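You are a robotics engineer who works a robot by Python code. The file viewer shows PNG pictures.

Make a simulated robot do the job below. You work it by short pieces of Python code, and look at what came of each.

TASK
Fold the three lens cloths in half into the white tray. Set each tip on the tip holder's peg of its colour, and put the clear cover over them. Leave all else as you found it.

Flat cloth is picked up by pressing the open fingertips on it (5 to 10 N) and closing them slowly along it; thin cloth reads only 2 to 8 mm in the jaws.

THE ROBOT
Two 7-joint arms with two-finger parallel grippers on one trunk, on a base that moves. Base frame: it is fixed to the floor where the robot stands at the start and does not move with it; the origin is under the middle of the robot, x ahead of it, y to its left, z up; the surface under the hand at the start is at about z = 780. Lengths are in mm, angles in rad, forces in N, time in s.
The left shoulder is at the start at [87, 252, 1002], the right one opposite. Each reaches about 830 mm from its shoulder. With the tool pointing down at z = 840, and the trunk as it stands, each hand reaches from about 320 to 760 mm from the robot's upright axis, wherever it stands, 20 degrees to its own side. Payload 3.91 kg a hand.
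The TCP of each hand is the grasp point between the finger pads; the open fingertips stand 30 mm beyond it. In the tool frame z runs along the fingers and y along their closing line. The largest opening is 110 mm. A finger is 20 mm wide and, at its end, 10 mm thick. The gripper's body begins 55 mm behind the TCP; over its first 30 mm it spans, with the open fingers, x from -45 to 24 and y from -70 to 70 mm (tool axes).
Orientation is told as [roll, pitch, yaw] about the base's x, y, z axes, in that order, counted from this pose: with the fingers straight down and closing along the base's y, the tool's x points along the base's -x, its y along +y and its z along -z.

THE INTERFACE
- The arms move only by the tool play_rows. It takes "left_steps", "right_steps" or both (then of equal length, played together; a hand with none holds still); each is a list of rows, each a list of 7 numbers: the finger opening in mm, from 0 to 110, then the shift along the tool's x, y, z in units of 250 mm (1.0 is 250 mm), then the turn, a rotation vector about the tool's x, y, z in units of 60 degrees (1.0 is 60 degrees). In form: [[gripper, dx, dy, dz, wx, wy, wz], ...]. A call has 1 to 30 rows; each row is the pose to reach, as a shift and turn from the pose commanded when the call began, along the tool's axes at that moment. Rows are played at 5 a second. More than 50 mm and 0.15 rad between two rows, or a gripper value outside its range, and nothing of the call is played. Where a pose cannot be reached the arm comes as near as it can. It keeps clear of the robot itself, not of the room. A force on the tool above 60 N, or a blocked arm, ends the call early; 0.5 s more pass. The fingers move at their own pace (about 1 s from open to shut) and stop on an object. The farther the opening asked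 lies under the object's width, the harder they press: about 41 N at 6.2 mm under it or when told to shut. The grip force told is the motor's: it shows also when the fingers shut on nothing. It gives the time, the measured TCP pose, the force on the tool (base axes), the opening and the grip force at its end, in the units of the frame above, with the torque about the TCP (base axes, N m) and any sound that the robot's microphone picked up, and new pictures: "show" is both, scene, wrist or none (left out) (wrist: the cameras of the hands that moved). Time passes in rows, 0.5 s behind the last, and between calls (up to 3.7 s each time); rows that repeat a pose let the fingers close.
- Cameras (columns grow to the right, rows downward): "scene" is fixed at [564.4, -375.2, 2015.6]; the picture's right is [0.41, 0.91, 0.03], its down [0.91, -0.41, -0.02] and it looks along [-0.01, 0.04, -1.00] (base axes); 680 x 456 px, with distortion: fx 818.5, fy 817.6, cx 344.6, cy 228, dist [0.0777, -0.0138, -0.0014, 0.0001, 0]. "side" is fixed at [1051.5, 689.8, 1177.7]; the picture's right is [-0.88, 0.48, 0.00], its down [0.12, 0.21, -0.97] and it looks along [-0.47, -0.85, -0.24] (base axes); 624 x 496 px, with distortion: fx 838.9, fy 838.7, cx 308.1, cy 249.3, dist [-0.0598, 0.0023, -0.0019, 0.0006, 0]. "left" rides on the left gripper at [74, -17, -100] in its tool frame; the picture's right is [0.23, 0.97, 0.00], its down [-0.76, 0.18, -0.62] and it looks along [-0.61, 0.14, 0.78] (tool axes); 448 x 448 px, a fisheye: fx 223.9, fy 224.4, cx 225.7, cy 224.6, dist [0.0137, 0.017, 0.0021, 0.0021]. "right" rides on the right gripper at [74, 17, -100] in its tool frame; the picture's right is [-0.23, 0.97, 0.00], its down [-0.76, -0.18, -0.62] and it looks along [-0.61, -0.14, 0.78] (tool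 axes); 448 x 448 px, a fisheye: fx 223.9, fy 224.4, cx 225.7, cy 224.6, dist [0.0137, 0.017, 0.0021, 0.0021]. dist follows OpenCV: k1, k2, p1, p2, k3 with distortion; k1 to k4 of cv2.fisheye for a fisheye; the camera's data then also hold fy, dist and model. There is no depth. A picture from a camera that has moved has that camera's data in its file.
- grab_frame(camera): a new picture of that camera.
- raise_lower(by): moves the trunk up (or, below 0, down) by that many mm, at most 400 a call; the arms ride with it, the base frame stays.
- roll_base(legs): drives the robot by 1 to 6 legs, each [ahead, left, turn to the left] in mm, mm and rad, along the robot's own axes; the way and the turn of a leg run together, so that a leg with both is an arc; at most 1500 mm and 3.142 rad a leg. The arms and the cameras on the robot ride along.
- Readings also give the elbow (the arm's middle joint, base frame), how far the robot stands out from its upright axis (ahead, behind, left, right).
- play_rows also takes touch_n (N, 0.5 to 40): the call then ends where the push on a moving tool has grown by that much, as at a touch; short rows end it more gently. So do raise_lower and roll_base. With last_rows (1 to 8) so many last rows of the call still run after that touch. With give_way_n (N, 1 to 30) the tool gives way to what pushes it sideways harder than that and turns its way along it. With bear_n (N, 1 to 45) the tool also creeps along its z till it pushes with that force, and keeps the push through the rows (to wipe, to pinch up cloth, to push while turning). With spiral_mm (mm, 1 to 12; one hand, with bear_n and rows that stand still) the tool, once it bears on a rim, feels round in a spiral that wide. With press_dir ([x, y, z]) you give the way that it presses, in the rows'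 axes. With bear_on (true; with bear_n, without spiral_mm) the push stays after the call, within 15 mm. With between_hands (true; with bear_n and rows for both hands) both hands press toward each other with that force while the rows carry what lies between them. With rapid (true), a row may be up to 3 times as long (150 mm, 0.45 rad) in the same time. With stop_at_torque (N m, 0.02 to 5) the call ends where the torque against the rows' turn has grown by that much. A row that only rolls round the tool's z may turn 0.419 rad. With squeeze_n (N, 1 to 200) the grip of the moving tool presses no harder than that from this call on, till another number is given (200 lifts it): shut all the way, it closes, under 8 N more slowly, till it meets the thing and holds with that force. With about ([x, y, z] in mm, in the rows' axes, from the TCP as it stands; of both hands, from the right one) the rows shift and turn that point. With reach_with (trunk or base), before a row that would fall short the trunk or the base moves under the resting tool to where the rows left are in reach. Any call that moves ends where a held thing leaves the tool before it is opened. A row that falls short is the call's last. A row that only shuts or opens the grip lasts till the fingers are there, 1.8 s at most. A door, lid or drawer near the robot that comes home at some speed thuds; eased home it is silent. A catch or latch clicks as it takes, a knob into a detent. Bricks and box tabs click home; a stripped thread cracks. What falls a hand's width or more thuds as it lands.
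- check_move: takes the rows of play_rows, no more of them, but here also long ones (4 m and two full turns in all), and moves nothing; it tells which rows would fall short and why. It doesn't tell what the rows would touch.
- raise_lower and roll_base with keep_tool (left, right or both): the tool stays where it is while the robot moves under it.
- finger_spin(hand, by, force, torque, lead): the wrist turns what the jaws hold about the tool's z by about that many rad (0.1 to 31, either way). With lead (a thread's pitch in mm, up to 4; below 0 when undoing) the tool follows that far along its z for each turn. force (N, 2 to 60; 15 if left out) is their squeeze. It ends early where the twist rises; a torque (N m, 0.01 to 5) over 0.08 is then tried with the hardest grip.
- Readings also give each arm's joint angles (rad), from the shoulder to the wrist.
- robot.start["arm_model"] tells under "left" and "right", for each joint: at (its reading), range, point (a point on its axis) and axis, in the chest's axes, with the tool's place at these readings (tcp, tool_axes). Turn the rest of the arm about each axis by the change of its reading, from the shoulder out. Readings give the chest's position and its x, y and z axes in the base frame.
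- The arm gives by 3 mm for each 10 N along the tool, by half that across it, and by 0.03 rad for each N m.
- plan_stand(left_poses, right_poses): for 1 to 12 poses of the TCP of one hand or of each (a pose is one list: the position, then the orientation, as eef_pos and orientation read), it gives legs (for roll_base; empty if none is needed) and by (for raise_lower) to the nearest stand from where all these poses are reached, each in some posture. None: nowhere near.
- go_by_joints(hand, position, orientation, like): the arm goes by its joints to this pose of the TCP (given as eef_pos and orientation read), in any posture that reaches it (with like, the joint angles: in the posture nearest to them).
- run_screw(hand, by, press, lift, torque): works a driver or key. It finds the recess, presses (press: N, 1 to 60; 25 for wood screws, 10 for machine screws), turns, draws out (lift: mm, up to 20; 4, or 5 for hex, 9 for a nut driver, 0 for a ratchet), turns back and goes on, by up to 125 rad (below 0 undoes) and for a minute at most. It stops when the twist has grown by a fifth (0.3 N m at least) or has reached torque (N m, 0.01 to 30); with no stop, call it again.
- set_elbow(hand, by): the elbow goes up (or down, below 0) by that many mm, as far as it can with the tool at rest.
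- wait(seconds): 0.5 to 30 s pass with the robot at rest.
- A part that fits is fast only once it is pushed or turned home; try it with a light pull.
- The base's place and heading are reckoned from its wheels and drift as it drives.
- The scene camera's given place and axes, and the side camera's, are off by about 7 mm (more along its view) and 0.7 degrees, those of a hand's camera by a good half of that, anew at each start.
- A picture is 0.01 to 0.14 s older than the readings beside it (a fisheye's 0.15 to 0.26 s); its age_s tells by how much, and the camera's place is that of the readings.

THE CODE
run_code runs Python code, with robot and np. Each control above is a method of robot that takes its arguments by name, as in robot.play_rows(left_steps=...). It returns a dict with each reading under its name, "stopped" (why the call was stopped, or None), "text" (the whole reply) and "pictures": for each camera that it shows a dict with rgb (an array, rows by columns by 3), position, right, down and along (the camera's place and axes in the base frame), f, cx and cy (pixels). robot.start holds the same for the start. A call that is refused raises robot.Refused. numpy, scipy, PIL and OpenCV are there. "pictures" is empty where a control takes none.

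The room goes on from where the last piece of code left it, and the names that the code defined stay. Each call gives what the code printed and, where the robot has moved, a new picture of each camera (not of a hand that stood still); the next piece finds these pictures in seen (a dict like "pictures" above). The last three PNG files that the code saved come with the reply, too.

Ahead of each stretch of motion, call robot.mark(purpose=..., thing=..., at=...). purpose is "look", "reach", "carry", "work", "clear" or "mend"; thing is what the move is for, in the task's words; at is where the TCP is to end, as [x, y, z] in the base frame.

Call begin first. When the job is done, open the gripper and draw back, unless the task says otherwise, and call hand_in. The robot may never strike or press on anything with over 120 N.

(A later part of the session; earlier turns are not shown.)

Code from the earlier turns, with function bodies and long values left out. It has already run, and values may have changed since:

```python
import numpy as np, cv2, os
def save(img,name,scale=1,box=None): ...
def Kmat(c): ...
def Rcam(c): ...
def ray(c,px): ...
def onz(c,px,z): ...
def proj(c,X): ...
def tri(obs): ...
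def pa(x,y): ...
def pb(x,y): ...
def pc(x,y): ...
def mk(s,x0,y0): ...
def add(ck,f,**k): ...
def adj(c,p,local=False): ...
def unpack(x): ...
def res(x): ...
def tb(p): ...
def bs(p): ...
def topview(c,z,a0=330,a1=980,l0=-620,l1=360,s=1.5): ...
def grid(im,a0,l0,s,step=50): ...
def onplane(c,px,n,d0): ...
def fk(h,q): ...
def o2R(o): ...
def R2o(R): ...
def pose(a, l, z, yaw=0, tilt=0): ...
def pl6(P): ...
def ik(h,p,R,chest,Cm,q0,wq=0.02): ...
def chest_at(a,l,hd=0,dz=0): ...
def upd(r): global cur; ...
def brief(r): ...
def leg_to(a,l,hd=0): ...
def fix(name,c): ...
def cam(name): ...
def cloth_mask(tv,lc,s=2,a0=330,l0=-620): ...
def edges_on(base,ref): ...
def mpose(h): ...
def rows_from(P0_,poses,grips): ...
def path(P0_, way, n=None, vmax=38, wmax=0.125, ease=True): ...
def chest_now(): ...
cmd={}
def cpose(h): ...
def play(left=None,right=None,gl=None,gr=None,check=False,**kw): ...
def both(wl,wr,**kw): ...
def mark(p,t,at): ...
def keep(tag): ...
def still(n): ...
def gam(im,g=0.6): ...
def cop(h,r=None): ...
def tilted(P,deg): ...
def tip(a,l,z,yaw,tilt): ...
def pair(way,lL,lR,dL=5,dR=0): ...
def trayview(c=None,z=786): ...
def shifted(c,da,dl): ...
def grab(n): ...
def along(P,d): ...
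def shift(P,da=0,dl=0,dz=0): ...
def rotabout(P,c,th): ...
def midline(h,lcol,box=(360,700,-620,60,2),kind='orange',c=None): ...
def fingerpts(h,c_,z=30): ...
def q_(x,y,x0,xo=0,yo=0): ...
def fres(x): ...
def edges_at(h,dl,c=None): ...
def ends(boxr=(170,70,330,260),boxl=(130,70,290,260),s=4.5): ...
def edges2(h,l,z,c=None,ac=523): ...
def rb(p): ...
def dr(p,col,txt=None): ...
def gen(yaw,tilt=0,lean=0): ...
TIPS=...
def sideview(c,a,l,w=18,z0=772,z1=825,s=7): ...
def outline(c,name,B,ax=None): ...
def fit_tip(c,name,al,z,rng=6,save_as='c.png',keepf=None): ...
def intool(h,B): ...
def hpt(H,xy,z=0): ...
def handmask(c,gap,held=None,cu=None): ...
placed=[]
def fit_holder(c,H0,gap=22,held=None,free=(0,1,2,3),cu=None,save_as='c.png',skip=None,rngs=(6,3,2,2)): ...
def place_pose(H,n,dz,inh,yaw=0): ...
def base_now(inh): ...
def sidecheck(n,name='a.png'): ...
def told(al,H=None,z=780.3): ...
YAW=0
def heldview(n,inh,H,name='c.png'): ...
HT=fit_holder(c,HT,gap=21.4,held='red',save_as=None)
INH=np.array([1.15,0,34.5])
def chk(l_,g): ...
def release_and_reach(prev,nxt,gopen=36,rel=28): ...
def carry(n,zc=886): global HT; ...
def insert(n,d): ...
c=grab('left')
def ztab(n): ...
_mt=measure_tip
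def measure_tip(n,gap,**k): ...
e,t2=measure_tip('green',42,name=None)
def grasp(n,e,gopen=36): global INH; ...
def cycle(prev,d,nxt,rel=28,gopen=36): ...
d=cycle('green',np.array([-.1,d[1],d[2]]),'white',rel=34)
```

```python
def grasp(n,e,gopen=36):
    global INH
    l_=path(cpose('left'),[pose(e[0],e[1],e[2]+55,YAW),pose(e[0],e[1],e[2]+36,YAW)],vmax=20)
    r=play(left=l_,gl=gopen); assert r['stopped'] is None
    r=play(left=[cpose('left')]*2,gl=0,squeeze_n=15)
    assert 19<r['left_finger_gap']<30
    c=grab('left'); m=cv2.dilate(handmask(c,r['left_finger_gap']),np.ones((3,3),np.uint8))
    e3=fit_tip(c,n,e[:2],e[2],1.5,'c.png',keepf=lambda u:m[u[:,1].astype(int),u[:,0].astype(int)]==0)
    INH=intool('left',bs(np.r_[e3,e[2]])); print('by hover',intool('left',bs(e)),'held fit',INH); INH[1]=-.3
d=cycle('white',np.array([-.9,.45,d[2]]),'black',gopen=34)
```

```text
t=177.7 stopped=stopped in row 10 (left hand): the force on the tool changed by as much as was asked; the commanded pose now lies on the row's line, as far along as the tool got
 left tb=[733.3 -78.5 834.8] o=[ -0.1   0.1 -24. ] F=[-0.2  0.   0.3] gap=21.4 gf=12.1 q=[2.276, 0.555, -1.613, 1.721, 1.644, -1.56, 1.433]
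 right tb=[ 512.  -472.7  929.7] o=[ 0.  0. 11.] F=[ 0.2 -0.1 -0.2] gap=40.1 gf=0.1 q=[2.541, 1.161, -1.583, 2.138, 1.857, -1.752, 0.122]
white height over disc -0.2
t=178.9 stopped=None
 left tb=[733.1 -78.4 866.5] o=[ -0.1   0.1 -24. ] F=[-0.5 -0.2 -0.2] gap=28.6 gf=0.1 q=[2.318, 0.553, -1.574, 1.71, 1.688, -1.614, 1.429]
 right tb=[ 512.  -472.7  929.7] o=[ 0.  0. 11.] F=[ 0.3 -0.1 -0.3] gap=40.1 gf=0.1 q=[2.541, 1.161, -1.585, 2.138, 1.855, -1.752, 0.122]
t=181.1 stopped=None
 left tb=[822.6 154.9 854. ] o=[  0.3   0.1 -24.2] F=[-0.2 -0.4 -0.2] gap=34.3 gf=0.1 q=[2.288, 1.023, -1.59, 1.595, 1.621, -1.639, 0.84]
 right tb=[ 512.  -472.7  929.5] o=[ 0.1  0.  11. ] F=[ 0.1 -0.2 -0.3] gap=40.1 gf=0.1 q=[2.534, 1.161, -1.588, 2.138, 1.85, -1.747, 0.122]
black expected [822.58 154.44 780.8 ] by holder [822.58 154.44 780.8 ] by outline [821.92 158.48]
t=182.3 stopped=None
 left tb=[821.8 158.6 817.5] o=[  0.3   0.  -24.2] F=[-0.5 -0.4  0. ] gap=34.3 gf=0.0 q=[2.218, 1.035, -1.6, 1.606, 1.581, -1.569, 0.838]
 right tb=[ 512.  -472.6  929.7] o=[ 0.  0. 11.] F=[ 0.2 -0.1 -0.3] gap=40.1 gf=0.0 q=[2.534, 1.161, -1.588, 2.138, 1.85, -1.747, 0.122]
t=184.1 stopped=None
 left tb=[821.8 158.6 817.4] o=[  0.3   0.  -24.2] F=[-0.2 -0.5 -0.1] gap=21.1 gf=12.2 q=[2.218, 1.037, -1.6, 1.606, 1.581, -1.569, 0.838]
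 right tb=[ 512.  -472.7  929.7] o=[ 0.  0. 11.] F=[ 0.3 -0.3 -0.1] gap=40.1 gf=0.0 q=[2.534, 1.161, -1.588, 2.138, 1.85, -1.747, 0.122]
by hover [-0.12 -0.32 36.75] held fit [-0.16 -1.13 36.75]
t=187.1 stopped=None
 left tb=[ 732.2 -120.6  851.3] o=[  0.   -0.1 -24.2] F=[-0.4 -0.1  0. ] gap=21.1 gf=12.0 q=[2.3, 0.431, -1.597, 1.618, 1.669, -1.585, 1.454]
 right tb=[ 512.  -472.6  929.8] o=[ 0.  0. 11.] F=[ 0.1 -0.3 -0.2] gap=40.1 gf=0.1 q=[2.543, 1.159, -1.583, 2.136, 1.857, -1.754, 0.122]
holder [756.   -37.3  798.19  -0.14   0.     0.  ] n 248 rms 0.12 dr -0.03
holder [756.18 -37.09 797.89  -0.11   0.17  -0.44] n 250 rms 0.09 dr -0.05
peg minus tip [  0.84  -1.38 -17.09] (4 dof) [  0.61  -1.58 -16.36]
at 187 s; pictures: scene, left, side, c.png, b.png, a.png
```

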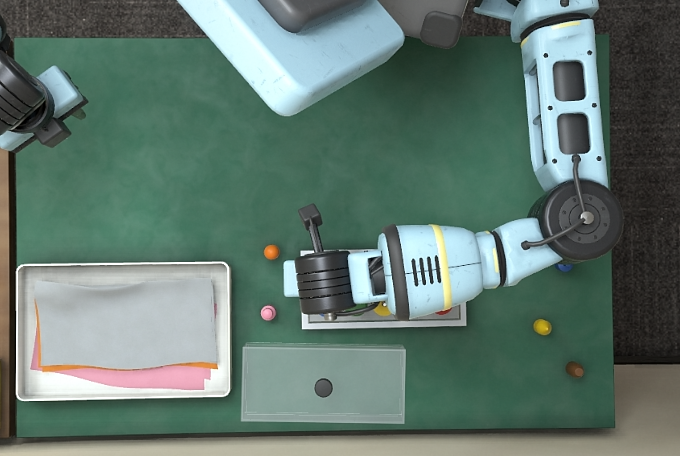

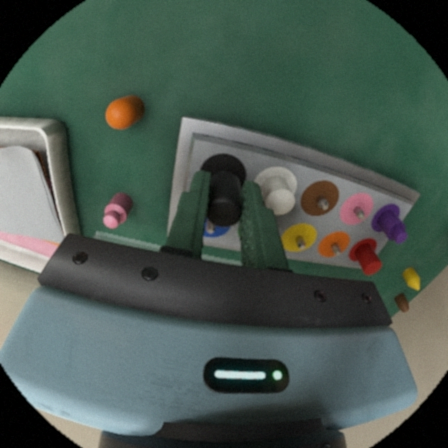

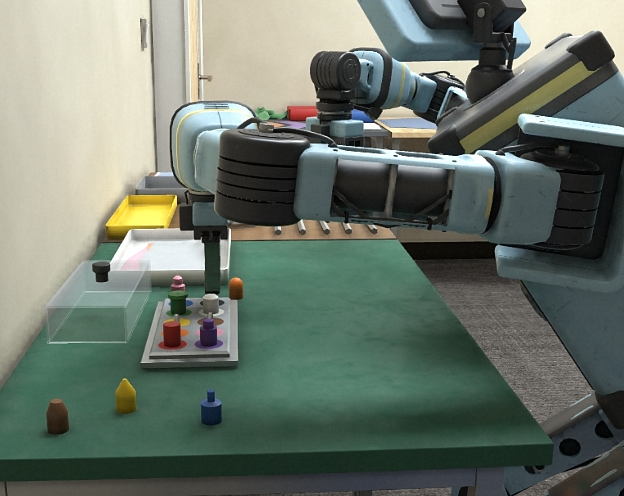

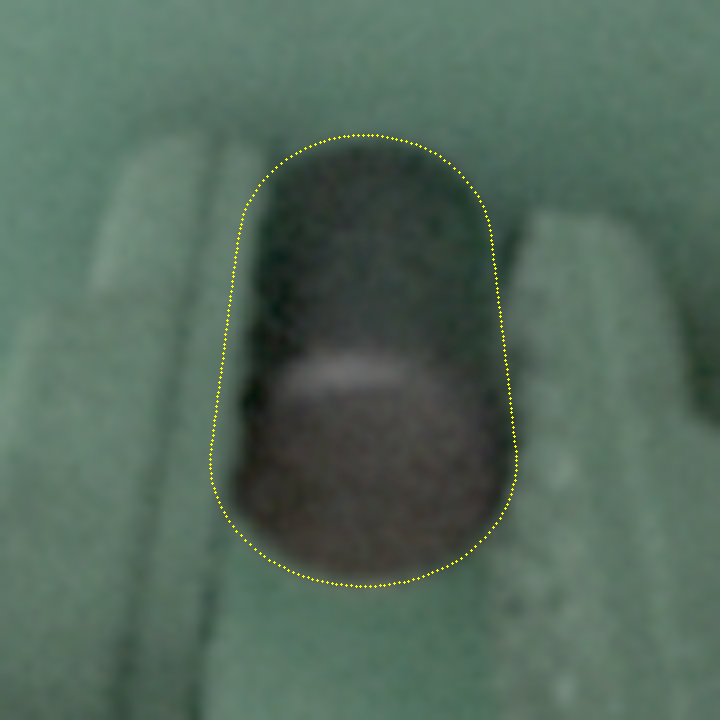

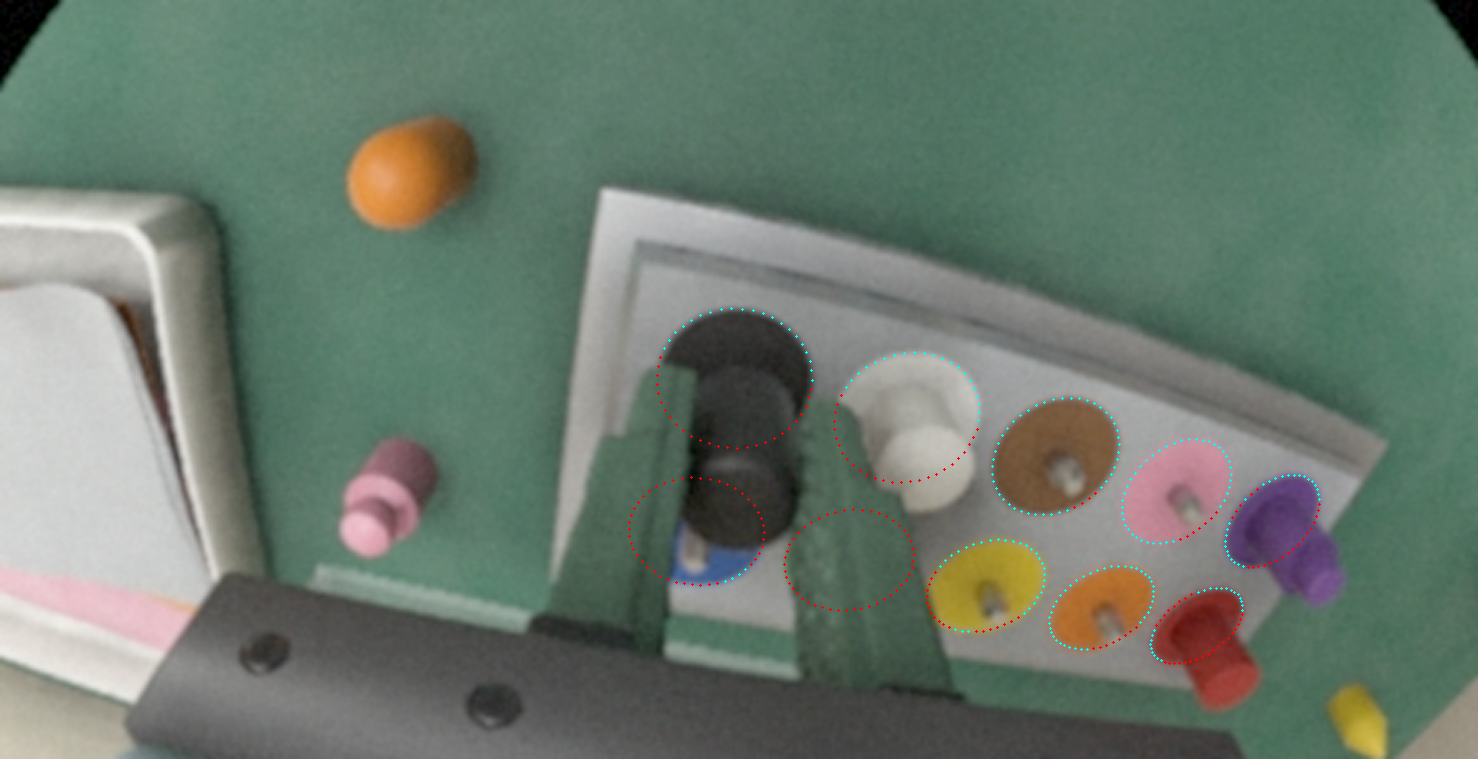

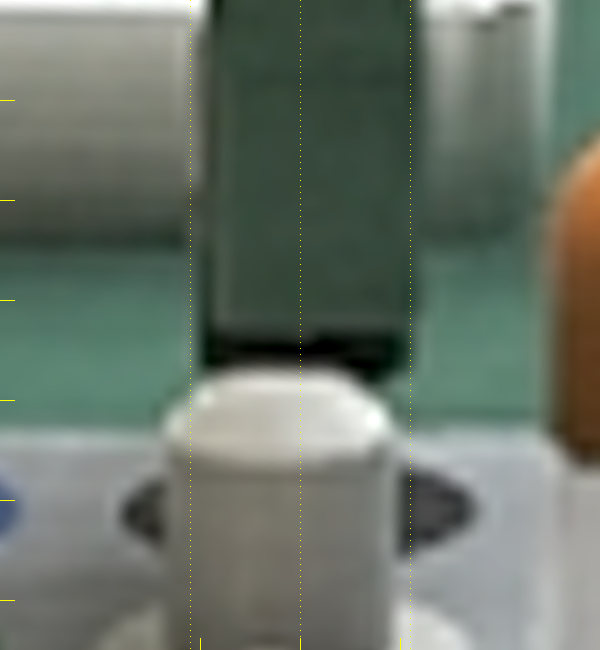

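```python
d=cycle('black',np.array([1.0,-1.3,d[2]]),'orange',gopen=36)
```

```text
t=189.5 stopped=stopped in row 9 (left hand): the force on the tool changed by as much as was asked; the commanded pose now lies on the row's line, as far along as the tool got
 left tb=[ 732.8 -121.6  835.4] o=[  0.    0.  -24.2] F=[-0.2  0.2  0.6] gap=21.1 gf=12.2 q=[2.272, 0.428, -1.606, 1.616, 1.642, -1.566, 1.452]
 right tb=[ 512.  -472.7  929.7] o=[ 0.  0. 11.] F=[ 0.   0.  -0.3] gap=40.1 gf=0.1 q=[2.543, 1.159, -1.583, 2.136, 1.857, -1.754, 0.122]
black height over disc 1.2
t=190.6 stopped=None
 left tb=[ 733.5 -121.7  867.9] o=[  0.    0.  -24.1] F=[-0.2 -0.2 -0.5] gap=27.9 gf=0.0 q=[2.314, 0.424, -1.567, 1.6, 1.682, -1.62, 1.447]
 right tb=[ 512.1 -472.7  929.6] o=[ 0.  0. 11.] F=[ 0.2 -0.  -0.2] gap=40.1 gf=0.1 q=[2.543, 1.159, -1.583, 2.136, 1.857, -1.752, 0.122]
t=191.9 stopped=None
 left tb=[ 697.9 -204.4  853.3] o=[  0.    0.  -24.1] F=[-0.2 -0.1  0. ] gap=36.0 gf=0.0 q=[2.297, 0.195, -1.581, 1.482, 1.67, -1.588, 1.555]
 right tb=[ 512.  -472.6  929.7] o=[ 0.  0. 11.] F=[ 0.3 -0.3 -0.3] gap=40.1 gf=0.0 q=[2.543, 1.159, -1.583, 2.136, 1.859, -1.754, 0.122]
orange expected [ 697.86 -203.61  779.49] by holder [ 697.86 -203.61  779.49] by outline [ 697.22 -205.47]
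t=193.1 stopped=None
 left tb=[ 697.9 -205.7  813.7] o=[  0.    0.  -24.2] F=[-0.3 -0.3  0.3] gap=36.0 gf=0.0 q=[2.232, 0.192, -1.613, 1.485, 1.611, -1.539, 1.559]
 right tb=[ 512.  -472.8  929.7] o=[ 0.  0. 11.] F=[ 0.1 -0.3 -0.2] gap=40.1 gf=0.1 q=[2.543, 1.159, -1.583, 2.136, 1.859, -1.754, 0.122]
t=195.0 stopped=None
 left tb=[ 698.  -205.4  813.3] o=[  0.    0.  -24.2] F=[-0.5 -0.4  0.1] gap=21.1 gf=12.6 q=[2.231, 0.192, -1.613, 1.485, 1.611, -1.539, 1.559]
 right tb=[ 512.  -472.6  929.7] o=[ 0.  0. 11.] F=[ 0.2 -0.1 -0.3] gap=40.1 gf=0.1 q=[2.543, 1.159, -1.583, 2.136, 1.859, -1.754, 0.122]
by hover [ 0.82 -0.06 34.94] held fit [-0.68 -0.92 34.94]
t=197.7 stopped=None
 left tb=[778.9   5.5 849.7] o=[  0.2   0.  -24.2] F=[-0.2 -0.5 -0.1] gap=21.1 gf=12.4 q=[2.283, 0.742, -1.585, 1.686, 1.642, -1.613, 1.211]
 right tb=[ 512.  -472.7  929.8] o=[ 0.  0. 11.] F=[ 0.2 -0.1 -0.3] gap=40.1 gf=0.0 q=[2.539, 1.161, -1.585, 2.138, 1.855, -1.751, 0.122]
holder [756.02 -34.85 798.56  -0.06   0.     0.  ] n 329 rms 0.14 dr 0.04
holder [755.99 -34.92 798.65   0.01   0.41  -0.53] n 328 rms 0.08 dr 0.03
peg minus tip [ -0.83   2.4  -15.6 ] (4 dof) [ -0.75   2.45 -16.2 ]
at 198 s; pictures: scene, left, side, c.png, b.png, a.png
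```

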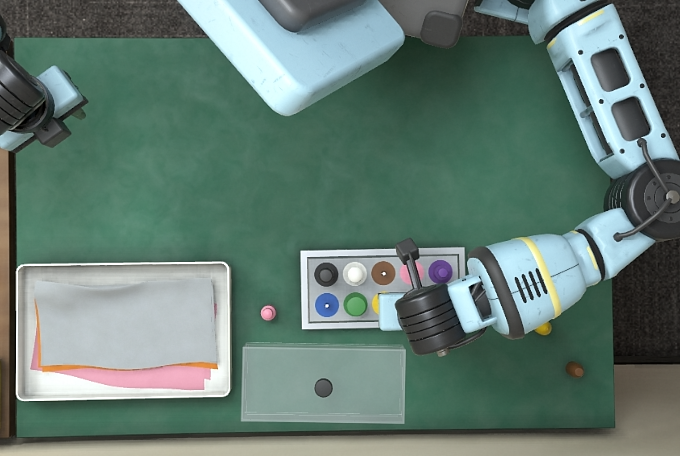

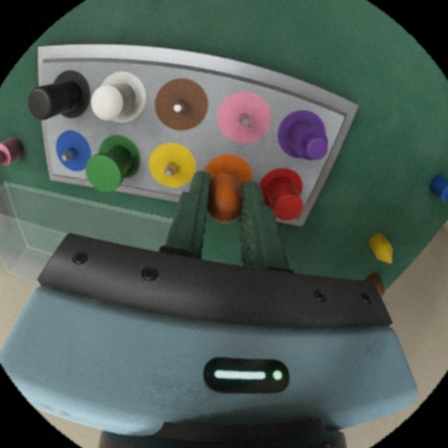

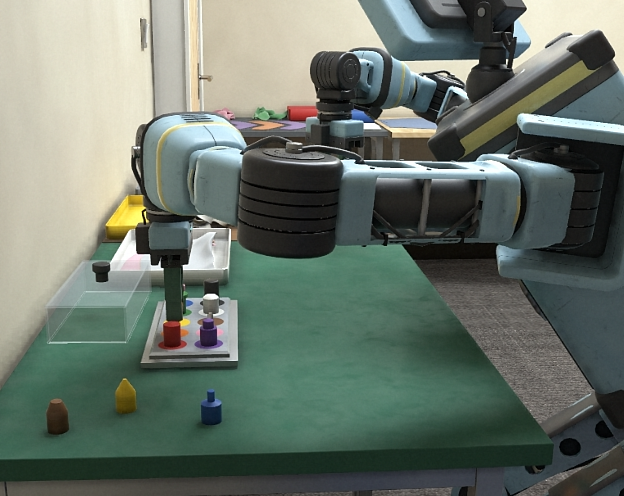

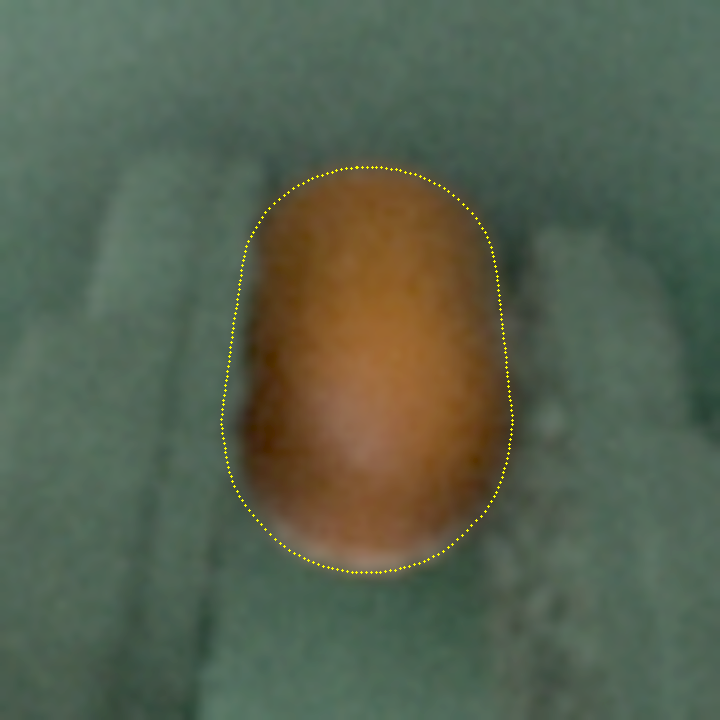

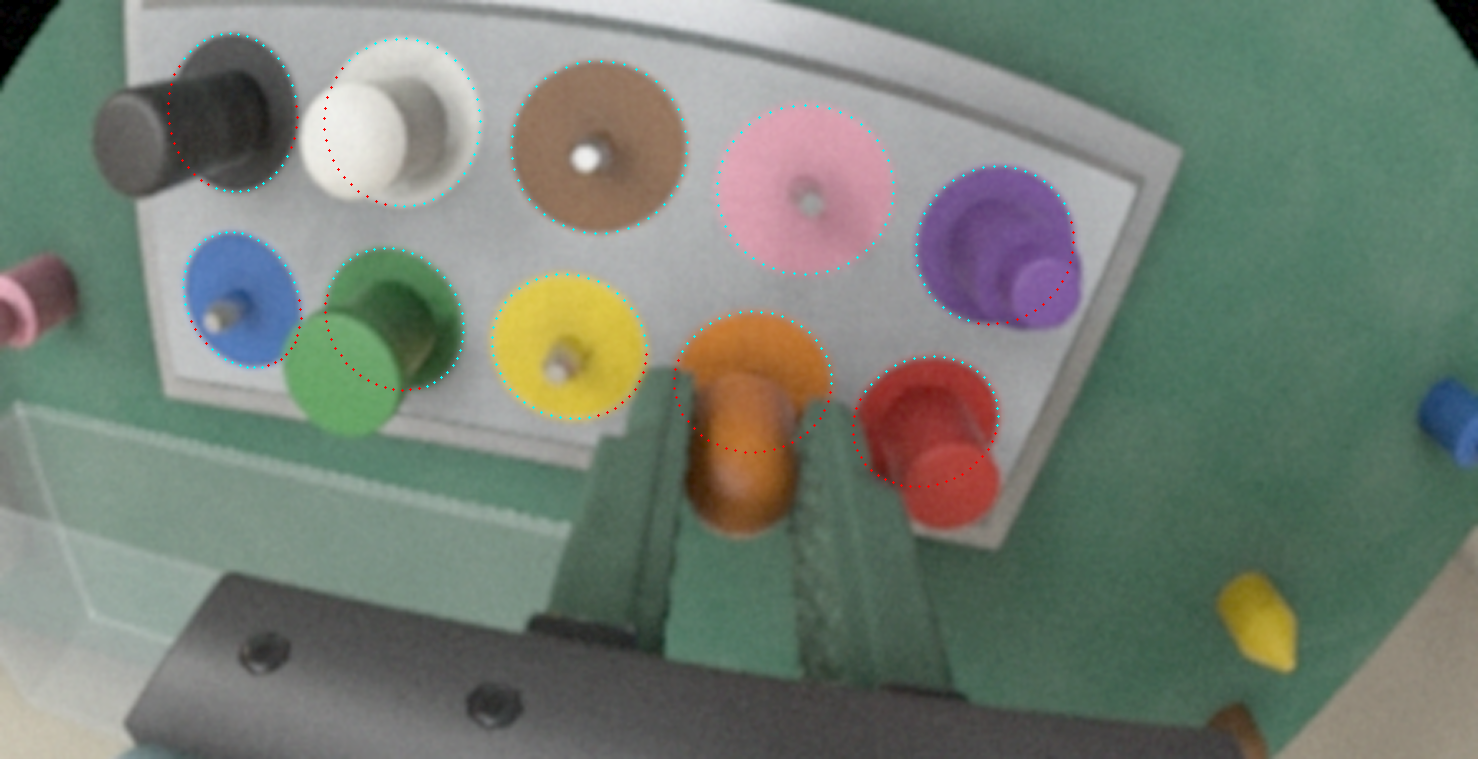

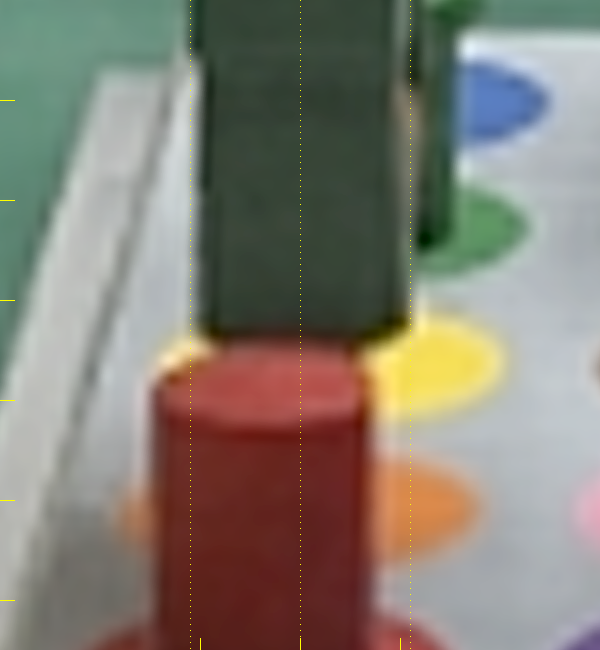

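```python
d=cycle('orange',np.array([0.6,2.4,d[2]]),'yellow',gopen=36)
```

```text
t=199.9 stopped=None
 left tb=[779.7   8.1 831.5] o=[  0.2  -0.1 -24.2] F=[-0.6 -0.2  3.9] gap=21.1 gf=12.4 q=[2.25, 0.75, -1.593, 1.693, 1.611, -1.583, 1.208]
 right tb=[ 511.7 -472.7  929.8] o=[ 0.  0. 11.] F=[ 0.2 -0.1 -0.3] gap=40.1 gf=0.2 q=[2.539, 1.161, -1.585, 2.138, 1.855, -1.751, 0.122]
orange height over disc -2.6
at 200 s; pictures: scene, left, side
```

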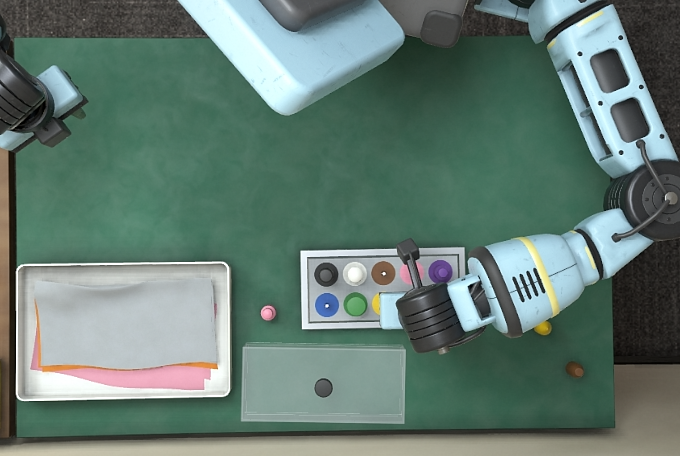

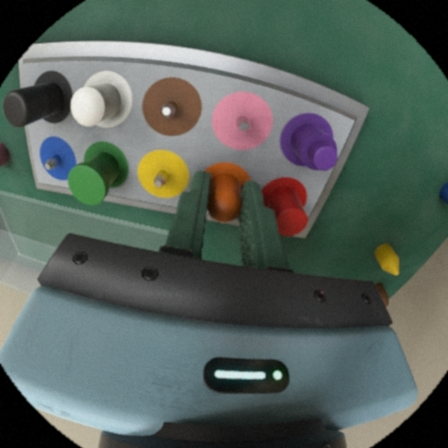

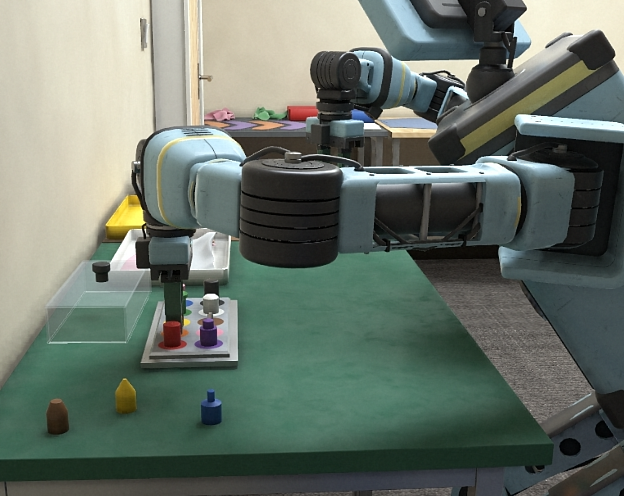

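```python
def insert(n,d):
    P=cpose('left'); z0=base_now(INH)[2]; D_=d[2]
    l_=[shift(P,d[0],d[1],dz) for dz in(-1.5,-4.5,-7.5,-10.5,D_+3,D_+1,D_-1,D_-2.5,D_-4,D_-5)]
    r=play(left=l_,gl=0,touch_n=6); left=base_now(INH)[2]-z0-D_
    print(n,'height over disc %.1f'%left)
    return (r['stopped'] is not None or r['left_force'][2]>2) and -4<left<2
def ztab(n): return 780.3+(TIPS[n][0]-720)*.005
release_and_reach('orange','yellow',gopen=36)
e,t2=measure_tip('yellow',36,name=None)
grasp('yellow',e,36); d=carry('yellow')
```

```text
t=201.6 stopped=None
 left tb=[779.4   7.9 861.5] o=[  0.2   0.  -24.1] F=[-0.4 -0.3 -0.3] gap=28.2 gf=0.0 q=[2.29, 0.745, -1.56, 1.682, 1.649, -1.642, 1.208]
 right tb=[ 512.1 -472.7  929.6] o=[ 0.  0. 11.] F=[ 0.2 -0.2 -0.4] gap=40.1 gf=0.1 q=[2.539, 1.161, -1.585, 2.138, 1.855, -1.751, 0.122]
t=203.6 stopped=None
 left tb=[819.2 201.7 851.6] o=[  0.1   0.  -24.2] F=[-0.3 -0.1 -0.1] gap=36.0 gf=0.1 q=[2.307, 1.124, -1.597, 1.606, 1.62, -1.646, 0.749]
 right tb=[ 512.  -472.6  929.7] o=[ 0.  0. 11.] F=[ 0.4 -0.2 -0.1] gap=40.1 gf=0.1 q=[2.546, 1.159, -1.58, 2.136, 1.861, -1.758, 0.124]
yellow expected [819.14 202.13 779.86] by holder [819.14 202.13 779.86] by outline [817.41 205.92]
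t=204.7 stopped=None
 left tb=[817.6 205.5 814.2] o=[  0.2   0.  -24.2] F=[-0.3 -0.3  0.1] gap=36.0 gf=0.1 q=[2.234, 1.14, -1.609, 1.62, 1.585, -1.571, 0.745]
 right tb=[ 512.  -472.6  929.7] o=[ 0.  0. 11.] F=[ 0.3 -0.1  0. ] gap=40.1 gf=0.0 q=[2.546, 1.159, -1.58, 2.136, 1.861, -1.758, 0.124]
t=206.4 stopped=None
 left tb=[817.6 205.4 814.4] o=[  0.2   0.  -24.2] F=[-0.3 -0.1  0. ] gap=21.4 gf=12.2 q=[2.234, 1.14, -1.607, 1.62, 1.585, -1.571, 0.745]
 right tb=[ 512.  -472.6  929.7] o=[ 0.  0. 11.] F=[ 0.2 -0.1 -0.1] gap=40.1 gf=0.1 q=[2.546, 1.159, -1.58, 2.136, 1.861, -1.758, 0.124]
by hover [ 0.24  0.4  33.68] held fit [-0.46 -1.31 33.67]
t=209.4 stopped=None
 left tb=[778.1 -35.4 845.7] o=[  0.   -0.1 -24.2] F=[-0.4 -0.2  0. ] gap=21.4 gf=12.2 q=[2.264, 0.635, -1.573, 1.625, 1.628, -1.607, 1.257]
 right tb=[ 512.  -472.6  929.7] o=[ 0.  0. 11.] F=[ 0.3 -0.3 -0.4] gap=40.1 gf=0.1 q=[2.539, 1.161, -1.585, 2.138, 1.855, -1.751, 0.122]
holder [755.9  -35.82 798.44  -0.12   0.     0.  ] n 327 rms 0.13 dr 0.02
holder [755.91 -35.9  798.44  -0.07   0.34  -0.41] n 329 rms 0.10 dr 0.03
peg minus tip [  0.04  -0.18 -13.42] (4 dof) [  0.03  -0.12 -13.58]
at 209 s; pictures: scene, left, side, c.png, b.png, a.png
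```

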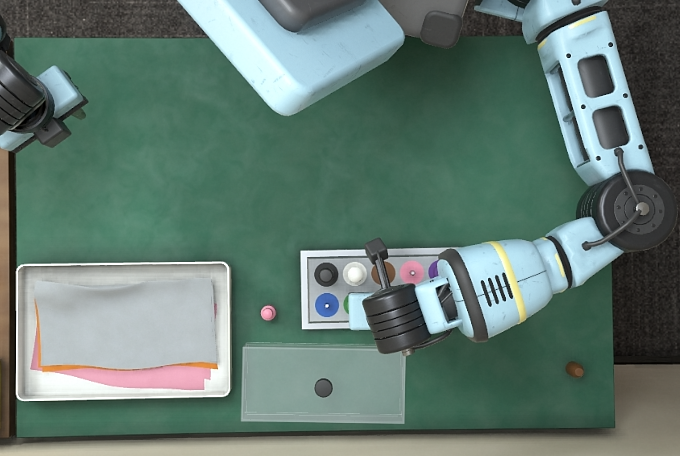

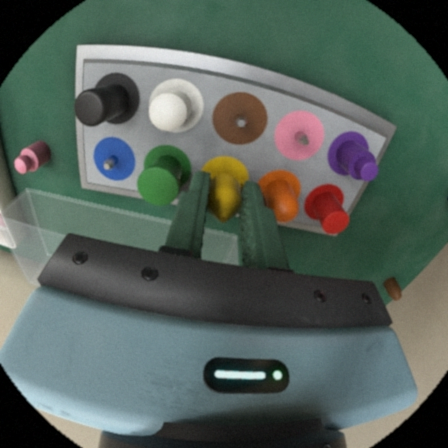

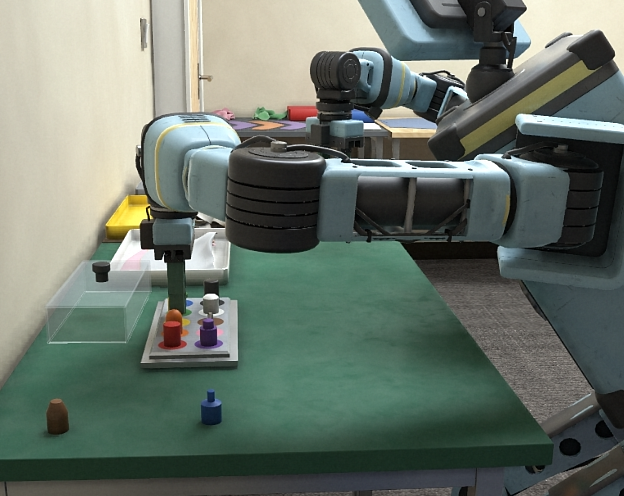

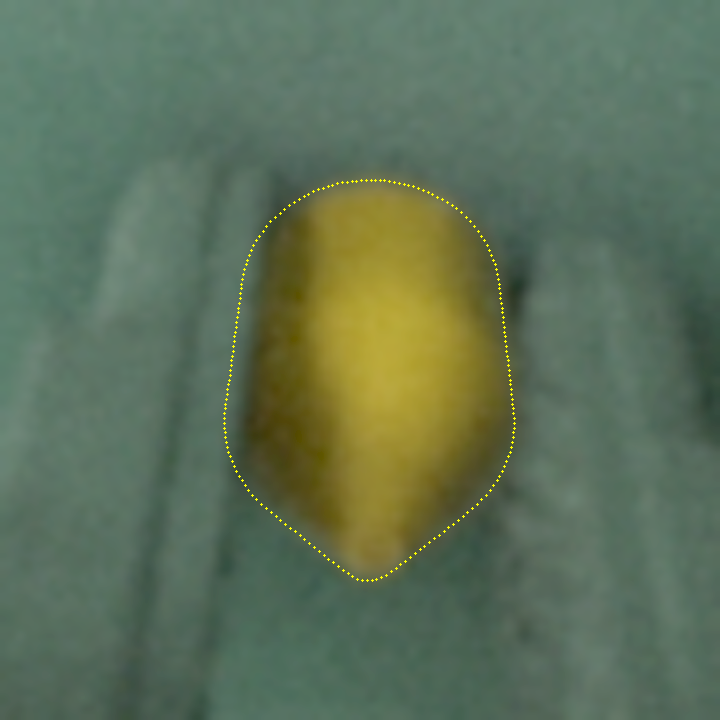

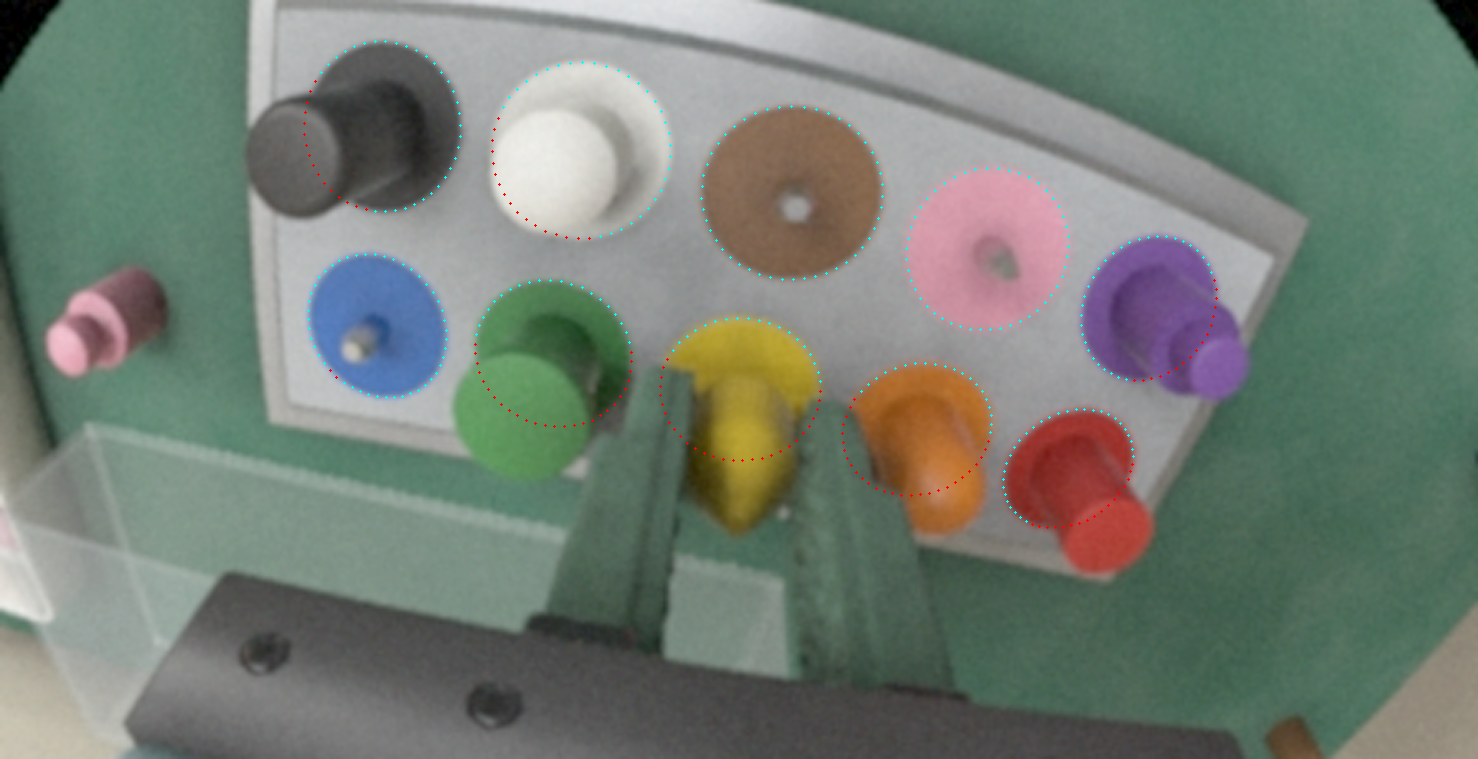

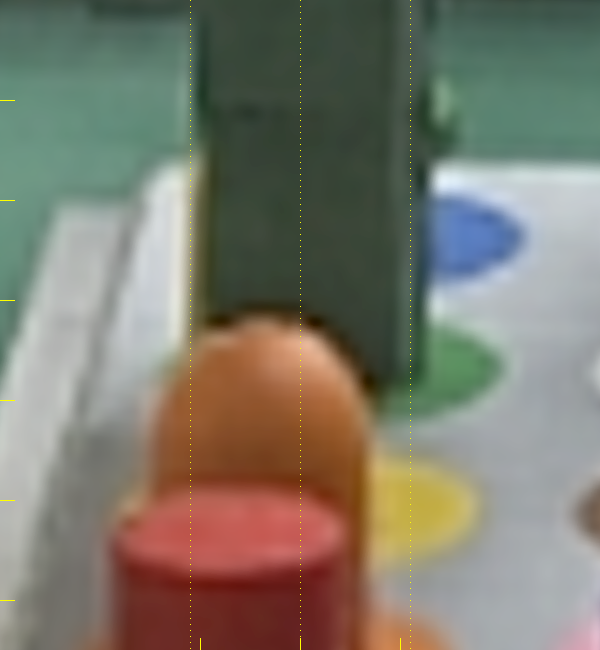

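```python
cmd.clear()
d=cycle('yellow',np.array([0.1,0,d[2]]),'brown',rel=26.5,gopen=36)
```

```text
t=211.9 stopped=stopped in row 10 (left hand): the force on the tool changed by as much as was asked; the commanded pose now lies on the row's line, as far along as the tool got
 left tb=[778.  -35.3 832.3] o=[  0.   -0.1 -24.2] F=[-0.4  0.   0.4] gap=21.4 gf=12.2 q=[2.239, 0.635, -1.578, 1.628, 1.607, -1.59, 1.258]
 right tb=[ 512.  -472.7  929.7] o=[ 0.  0. 11.] F=[ 0.2 -0.2 -0.4] gap=40.1 gf=0.2 q=[2.539, 1.161, -1.585, 2.138, 1.855, -1.751, 0.122]
yellow height over disc 0.0
t=213.2 stopped=None
 left tb=[778.2 -35.1 864.3] o=[  0.   -0.1 -24.2] F=[-0.3 -0.  -0.4] gap=26.5 gf=0.0 q=[2.281, 0.632, -1.543, 1.618, 1.646, -1.648, 1.257]
 right tb=[ 512.  -472.6  929.6] o=[ 0.  0. 11.] F=[ 0.2 -0.2 -0.4] gap=40.1 gf=0.0 q=[2.539, 1.161, -1.585, 2.138, 1.855, -1.751, 0.122]
t=215.9 stopped=None
 left tb=[884.2 247.5 853.5] o=[  0.1   0.2 -24.2] F=[-0.2 -0.4 -0.3] gap=36.4 gf=0.0 q=[2.243, 1.011, -1.524, 1.215, 1.566, -1.67, 0.469]
 right tb=[ 512.  -472.7  929.7] o=[ 0.  0. 11.] F=[ 0.2  0.1 -0.4] gap=40.1 gf=0.0 q=[2.538, 1.161, -1.587, 2.138, 1.854, -1.749, 0.122]
brown expected [883.75 247.19 779.74] by holder [883.75 247.19 779.74] by outline [883.1  252.08]
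t=216.9 stopped=None
 left tb=[883.6 252.4 816.6] o=[  0.1   0.2 -24.3] F=[-0.1 -0.1  0. ] gap=36.4 gf=0.1 q=[2.211, 1.028, -1.581, 1.227, 1.578, -1.583, 0.464]
 right tb=[ 512.  -472.6  929.7] o=[ 0.  0. 11.] F=[ 0.4 -0.2 -0.2] gap=40.1 gf=0.1 q=[2.543, 1.159, -1.583, 2.136, 1.859, -1.754, 0.122]
t=218.6 stopped=None
 left tb=[883.7 252.2 816.6] o=[  0.1   0.2 -24.3] F=[-0.4 -0.2  0. ] gap=21.1 gf=12.3 q=[2.211, 1.026, -1.58, 1.225, 1.578, -1.583, 0.464]
 right tb=[ 512.  -472.6  929.7] o=[ 0.  0. 11.] F=[ 0.3 -0.2 -0.2] gap=40.1 gf=0.1 q=[2.543, 1.159, -1.583, 2.136, 1.859, -1.754, 0.122]
by hover [ 0.43 -0.16 35.56] held fit [ 0.87 -0.9  35.56]
t=221.8 stopped=None
 left tb=[734.6 -35.9 849.3] o=[ -0.3   0.  -24.3] F=[-0.4 -0.3  0.1] gap=21.1 gf=12.3 q=[2.26, 0.679, -1.545, 1.803, 1.639, -1.62, 1.391]
 right tb=[ 512.  -472.6  929.7] o=[ 0.  0. 11.] F=[ 0.5  0.  -0.2] gap=40.1 gf=0.0 q=[2.541, 1.159, -1.583, 2.138, 1.857, -1.752, 0.122]
holder [756.32 -36.07 798.33  -0.13   0.     0.  ] n 219 rms 0.11 dr 0.01
holder [756.37 -36.12 798.33  -0.06   0.22  -0.51] n 222 rms 0.10 dr -0.02
peg minus tip [ -0.12   0.31 -15.62] (4 dof) [ -0.16   0.39 -15.41]
at 222 s; pictures: scene, left, side, c.png, b.png, a.png
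```

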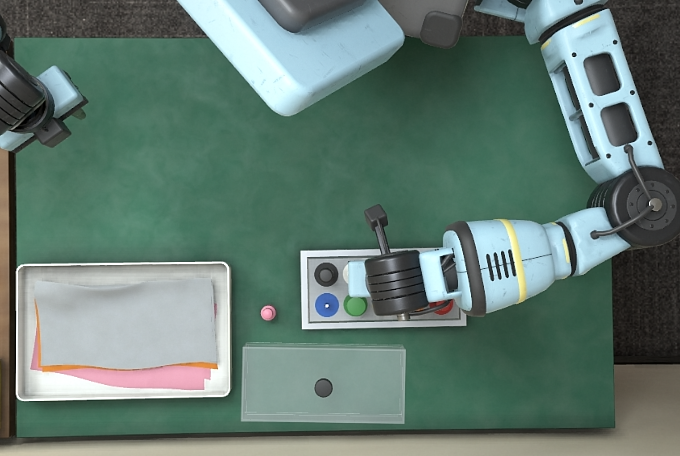

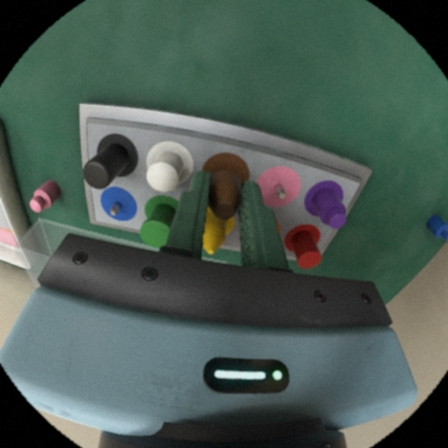

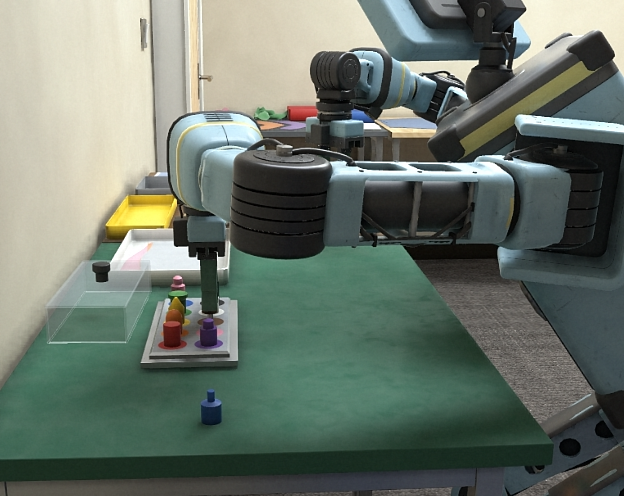

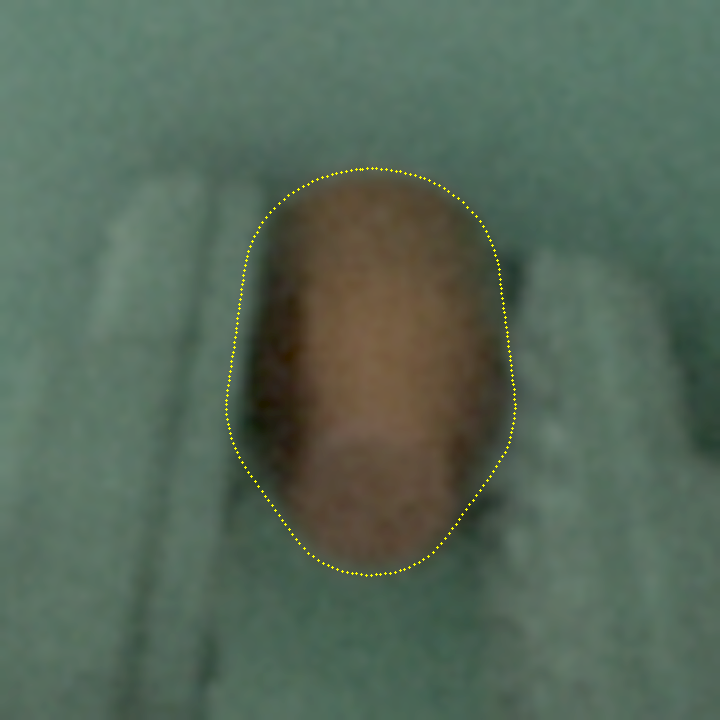

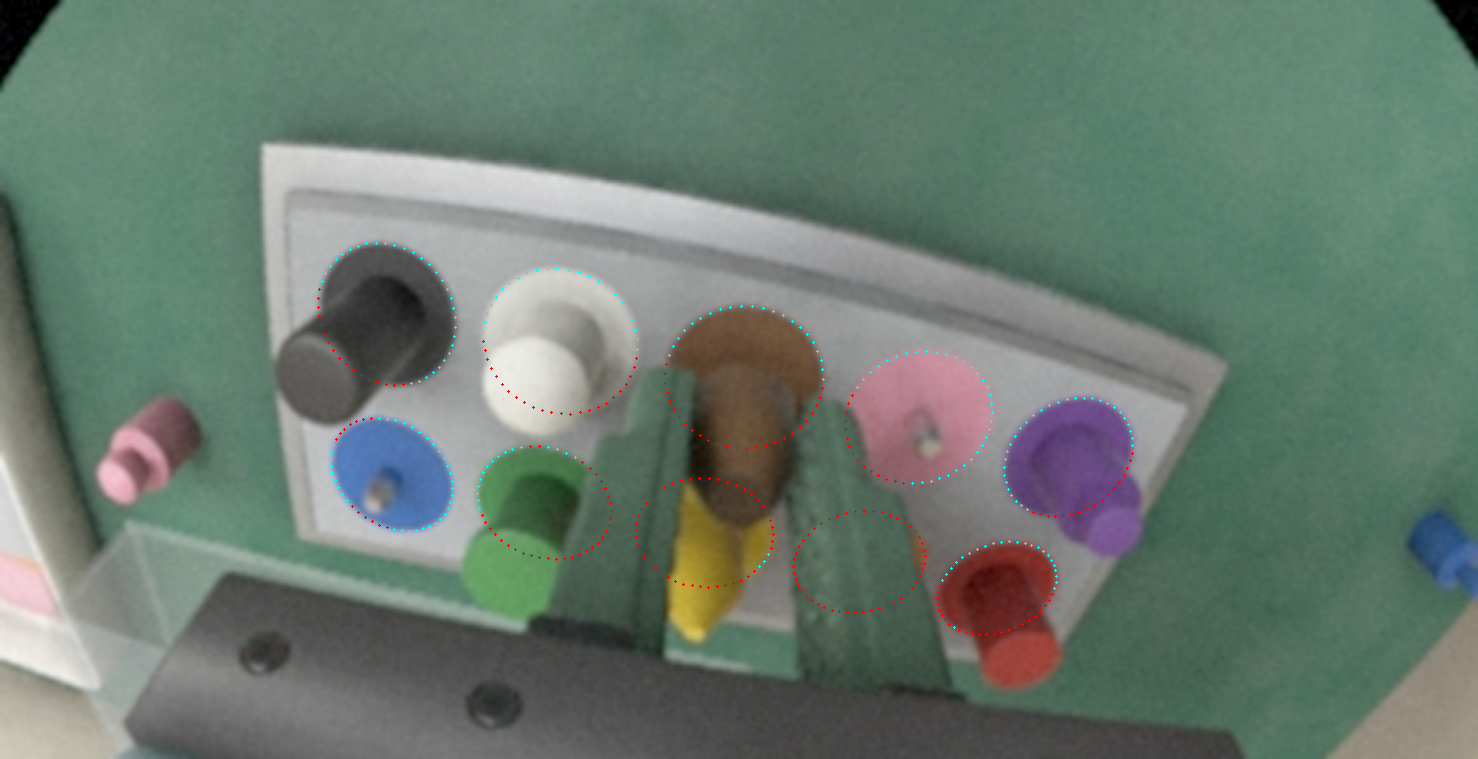

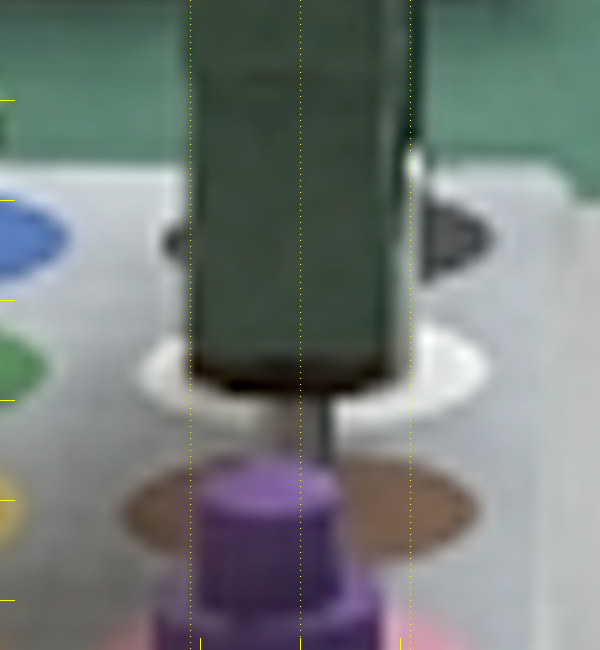

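```python
print(d)
print(placed)
print(tb(mpose('left')[0]) if isinstance(mpose('left'),tuple) else mpose('left'))
```

```text
[ -0.12   0.31 -15.62]
['purple', 'red', 'green', 'white', 'black', 'orange', 'yellow']
[734.59 -35.93 849.3 ]
at 222 s; pictures: none, as the robot has not moved
```

```python
d=cycle('brown',np.array([-0.3,0.3,d[2]]),'blue')
print(d)
```

```text
t=224.2 stopped=stopped in row 10 (left hand): the force on the tool changed by as much as was asked; the commanded pose now lies on the row's line, as far along as the tool got
 left tb=[734.  -35.  834.6] o=[ -0.3   0.  -24.3] F=[-0.2 -0.4  0.4] gap=21.1 gf=13.1 q=[2.243, 0.684, -1.571, 1.81, 1.618, -1.588, 1.393]
 right tb=[ 511.9 -472.7  929.7] o=[ 0.  0. 11.] F=[ 0.4 -0.1 -0.2] gap=40.1 gf=0.0 q=[2.538, 1.161, -1.585, 2.138, 1.854, -1.751, 0.122]
brown height over disc 0.9
t=225.4 stopped=None
 left tb=[733.9 -35.1 866.7] o=[  0.2   0.  -24.2] F=[-0.1 -0.2 -0.3] gap=27.9 gf=0.1 q=[2.288, 0.674, -1.536, 1.796, 1.665, -1.649, 1.391]
 right tb=[ 511.9 -472.7  929.7] o=[ 0.  0. 11.] F=[ 0.3 -0.1 -0.3] gap=40.1 gf=0.0 q=[2.538, 1.161, -1.585, 2.138, 1.854, -1.751, 0.122]
t=227.7 stopped=None
 left tb=[725.2 235.2 855. ] o=[  0.4   0.1 -24.2] F=[-0.2 -0.2  0.1] gap=36.0 gf=0.0 q=[2.227, 1.398, -1.48, 1.983, 1.623, -1.689, 0.852]
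 right tb=[ 512.  -472.8  929.7] o=[ 0.  0. 11.] F=[ 0.3  0.  -0.2] gap=40.1 gf=0.0 q=[2.538, 1.161, -1.587, 2.138, 1.854, -1.749, 0.122]
blue expected [725.72 235.37 779.63] by holder [725.72 235.37 779.63] by outline [724.09 238.35]
t=229.0 stopped=None
 left tb=[723.8 238.7 818.1] o=[  0.5   0.1 -24.3] F=[-0.5 -0.2  0.2] gap=36.0 gf=0.1 q=[2.15, 1.415, -1.511, 1.995, 1.569, -1.599, 0.845]
 right tb=[ 512.  -472.7  929.7] o=[ 0.  0. 11.] F=[ 0.1 -0.2 -0.3] gap=40.1 gf=0.1 q=[2.538, 1.161, -1.587, 2.138, 1.854, -1.749, 0.122]
t=230.7 stopped=None
 left tb=[723.8 238.8 818. ] o=[  0.4   0.1 -24.3] F=[-0.3 -0.3  0.1] gap=21.4 gf=12.5 q=[2.15, 1.415, -1.511, 1.995, 1.569, -1.597, 0.843]
 right tb=[ 512.  -472.7  929.7] o=[ 0.  0. 11.] F=[ 0.3 -0.1 -0.3] gap=40.1 gf=0.0 q=[2.538, 1.161, -1.587, 2.138, 1.854, -1.749, 0.122]
by hover [-0.35 -0.71 37.74] held fit [-0.34 -1.35 37.74]
t=234.1 stopped=None
 left tb=[ 779.1 -121.3  851.1] o=[  0.3   0.  -24.2] F=[-0.3 -0.1 -0.1] gap=21.4 gf=12.3 q=[2.265, 0.384, -1.567, 1.414, 1.63, -1.616, 1.297]
 right tb=[ 512.  -472.6  929.9] o=[ 0.  0. 11.] F=[ 0.4 -0.2 -0.3] gap=40.1 gf=0.1 q=[2.538, 1.161, -1.587, 2.138, 1.854, -1.749, 0.122]
holder [756.46 -36.24 797.62  -0.11   0.     0.  ] n 242 rms 0.11 dr -0.03
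holder [756.48 -36.18 797.55  -0.1    0.19  -0.49] n 244 rms 0.11 dr -0.03
peg minus tip [ -0.3   -0.05 -15.89] (4 dof) [ -0.35  -0.12 -15.74]
[ -0.3   -0.05 -15.89]
at 234 s; pictures: scene, left, side, c.png, b.png, a.png
```

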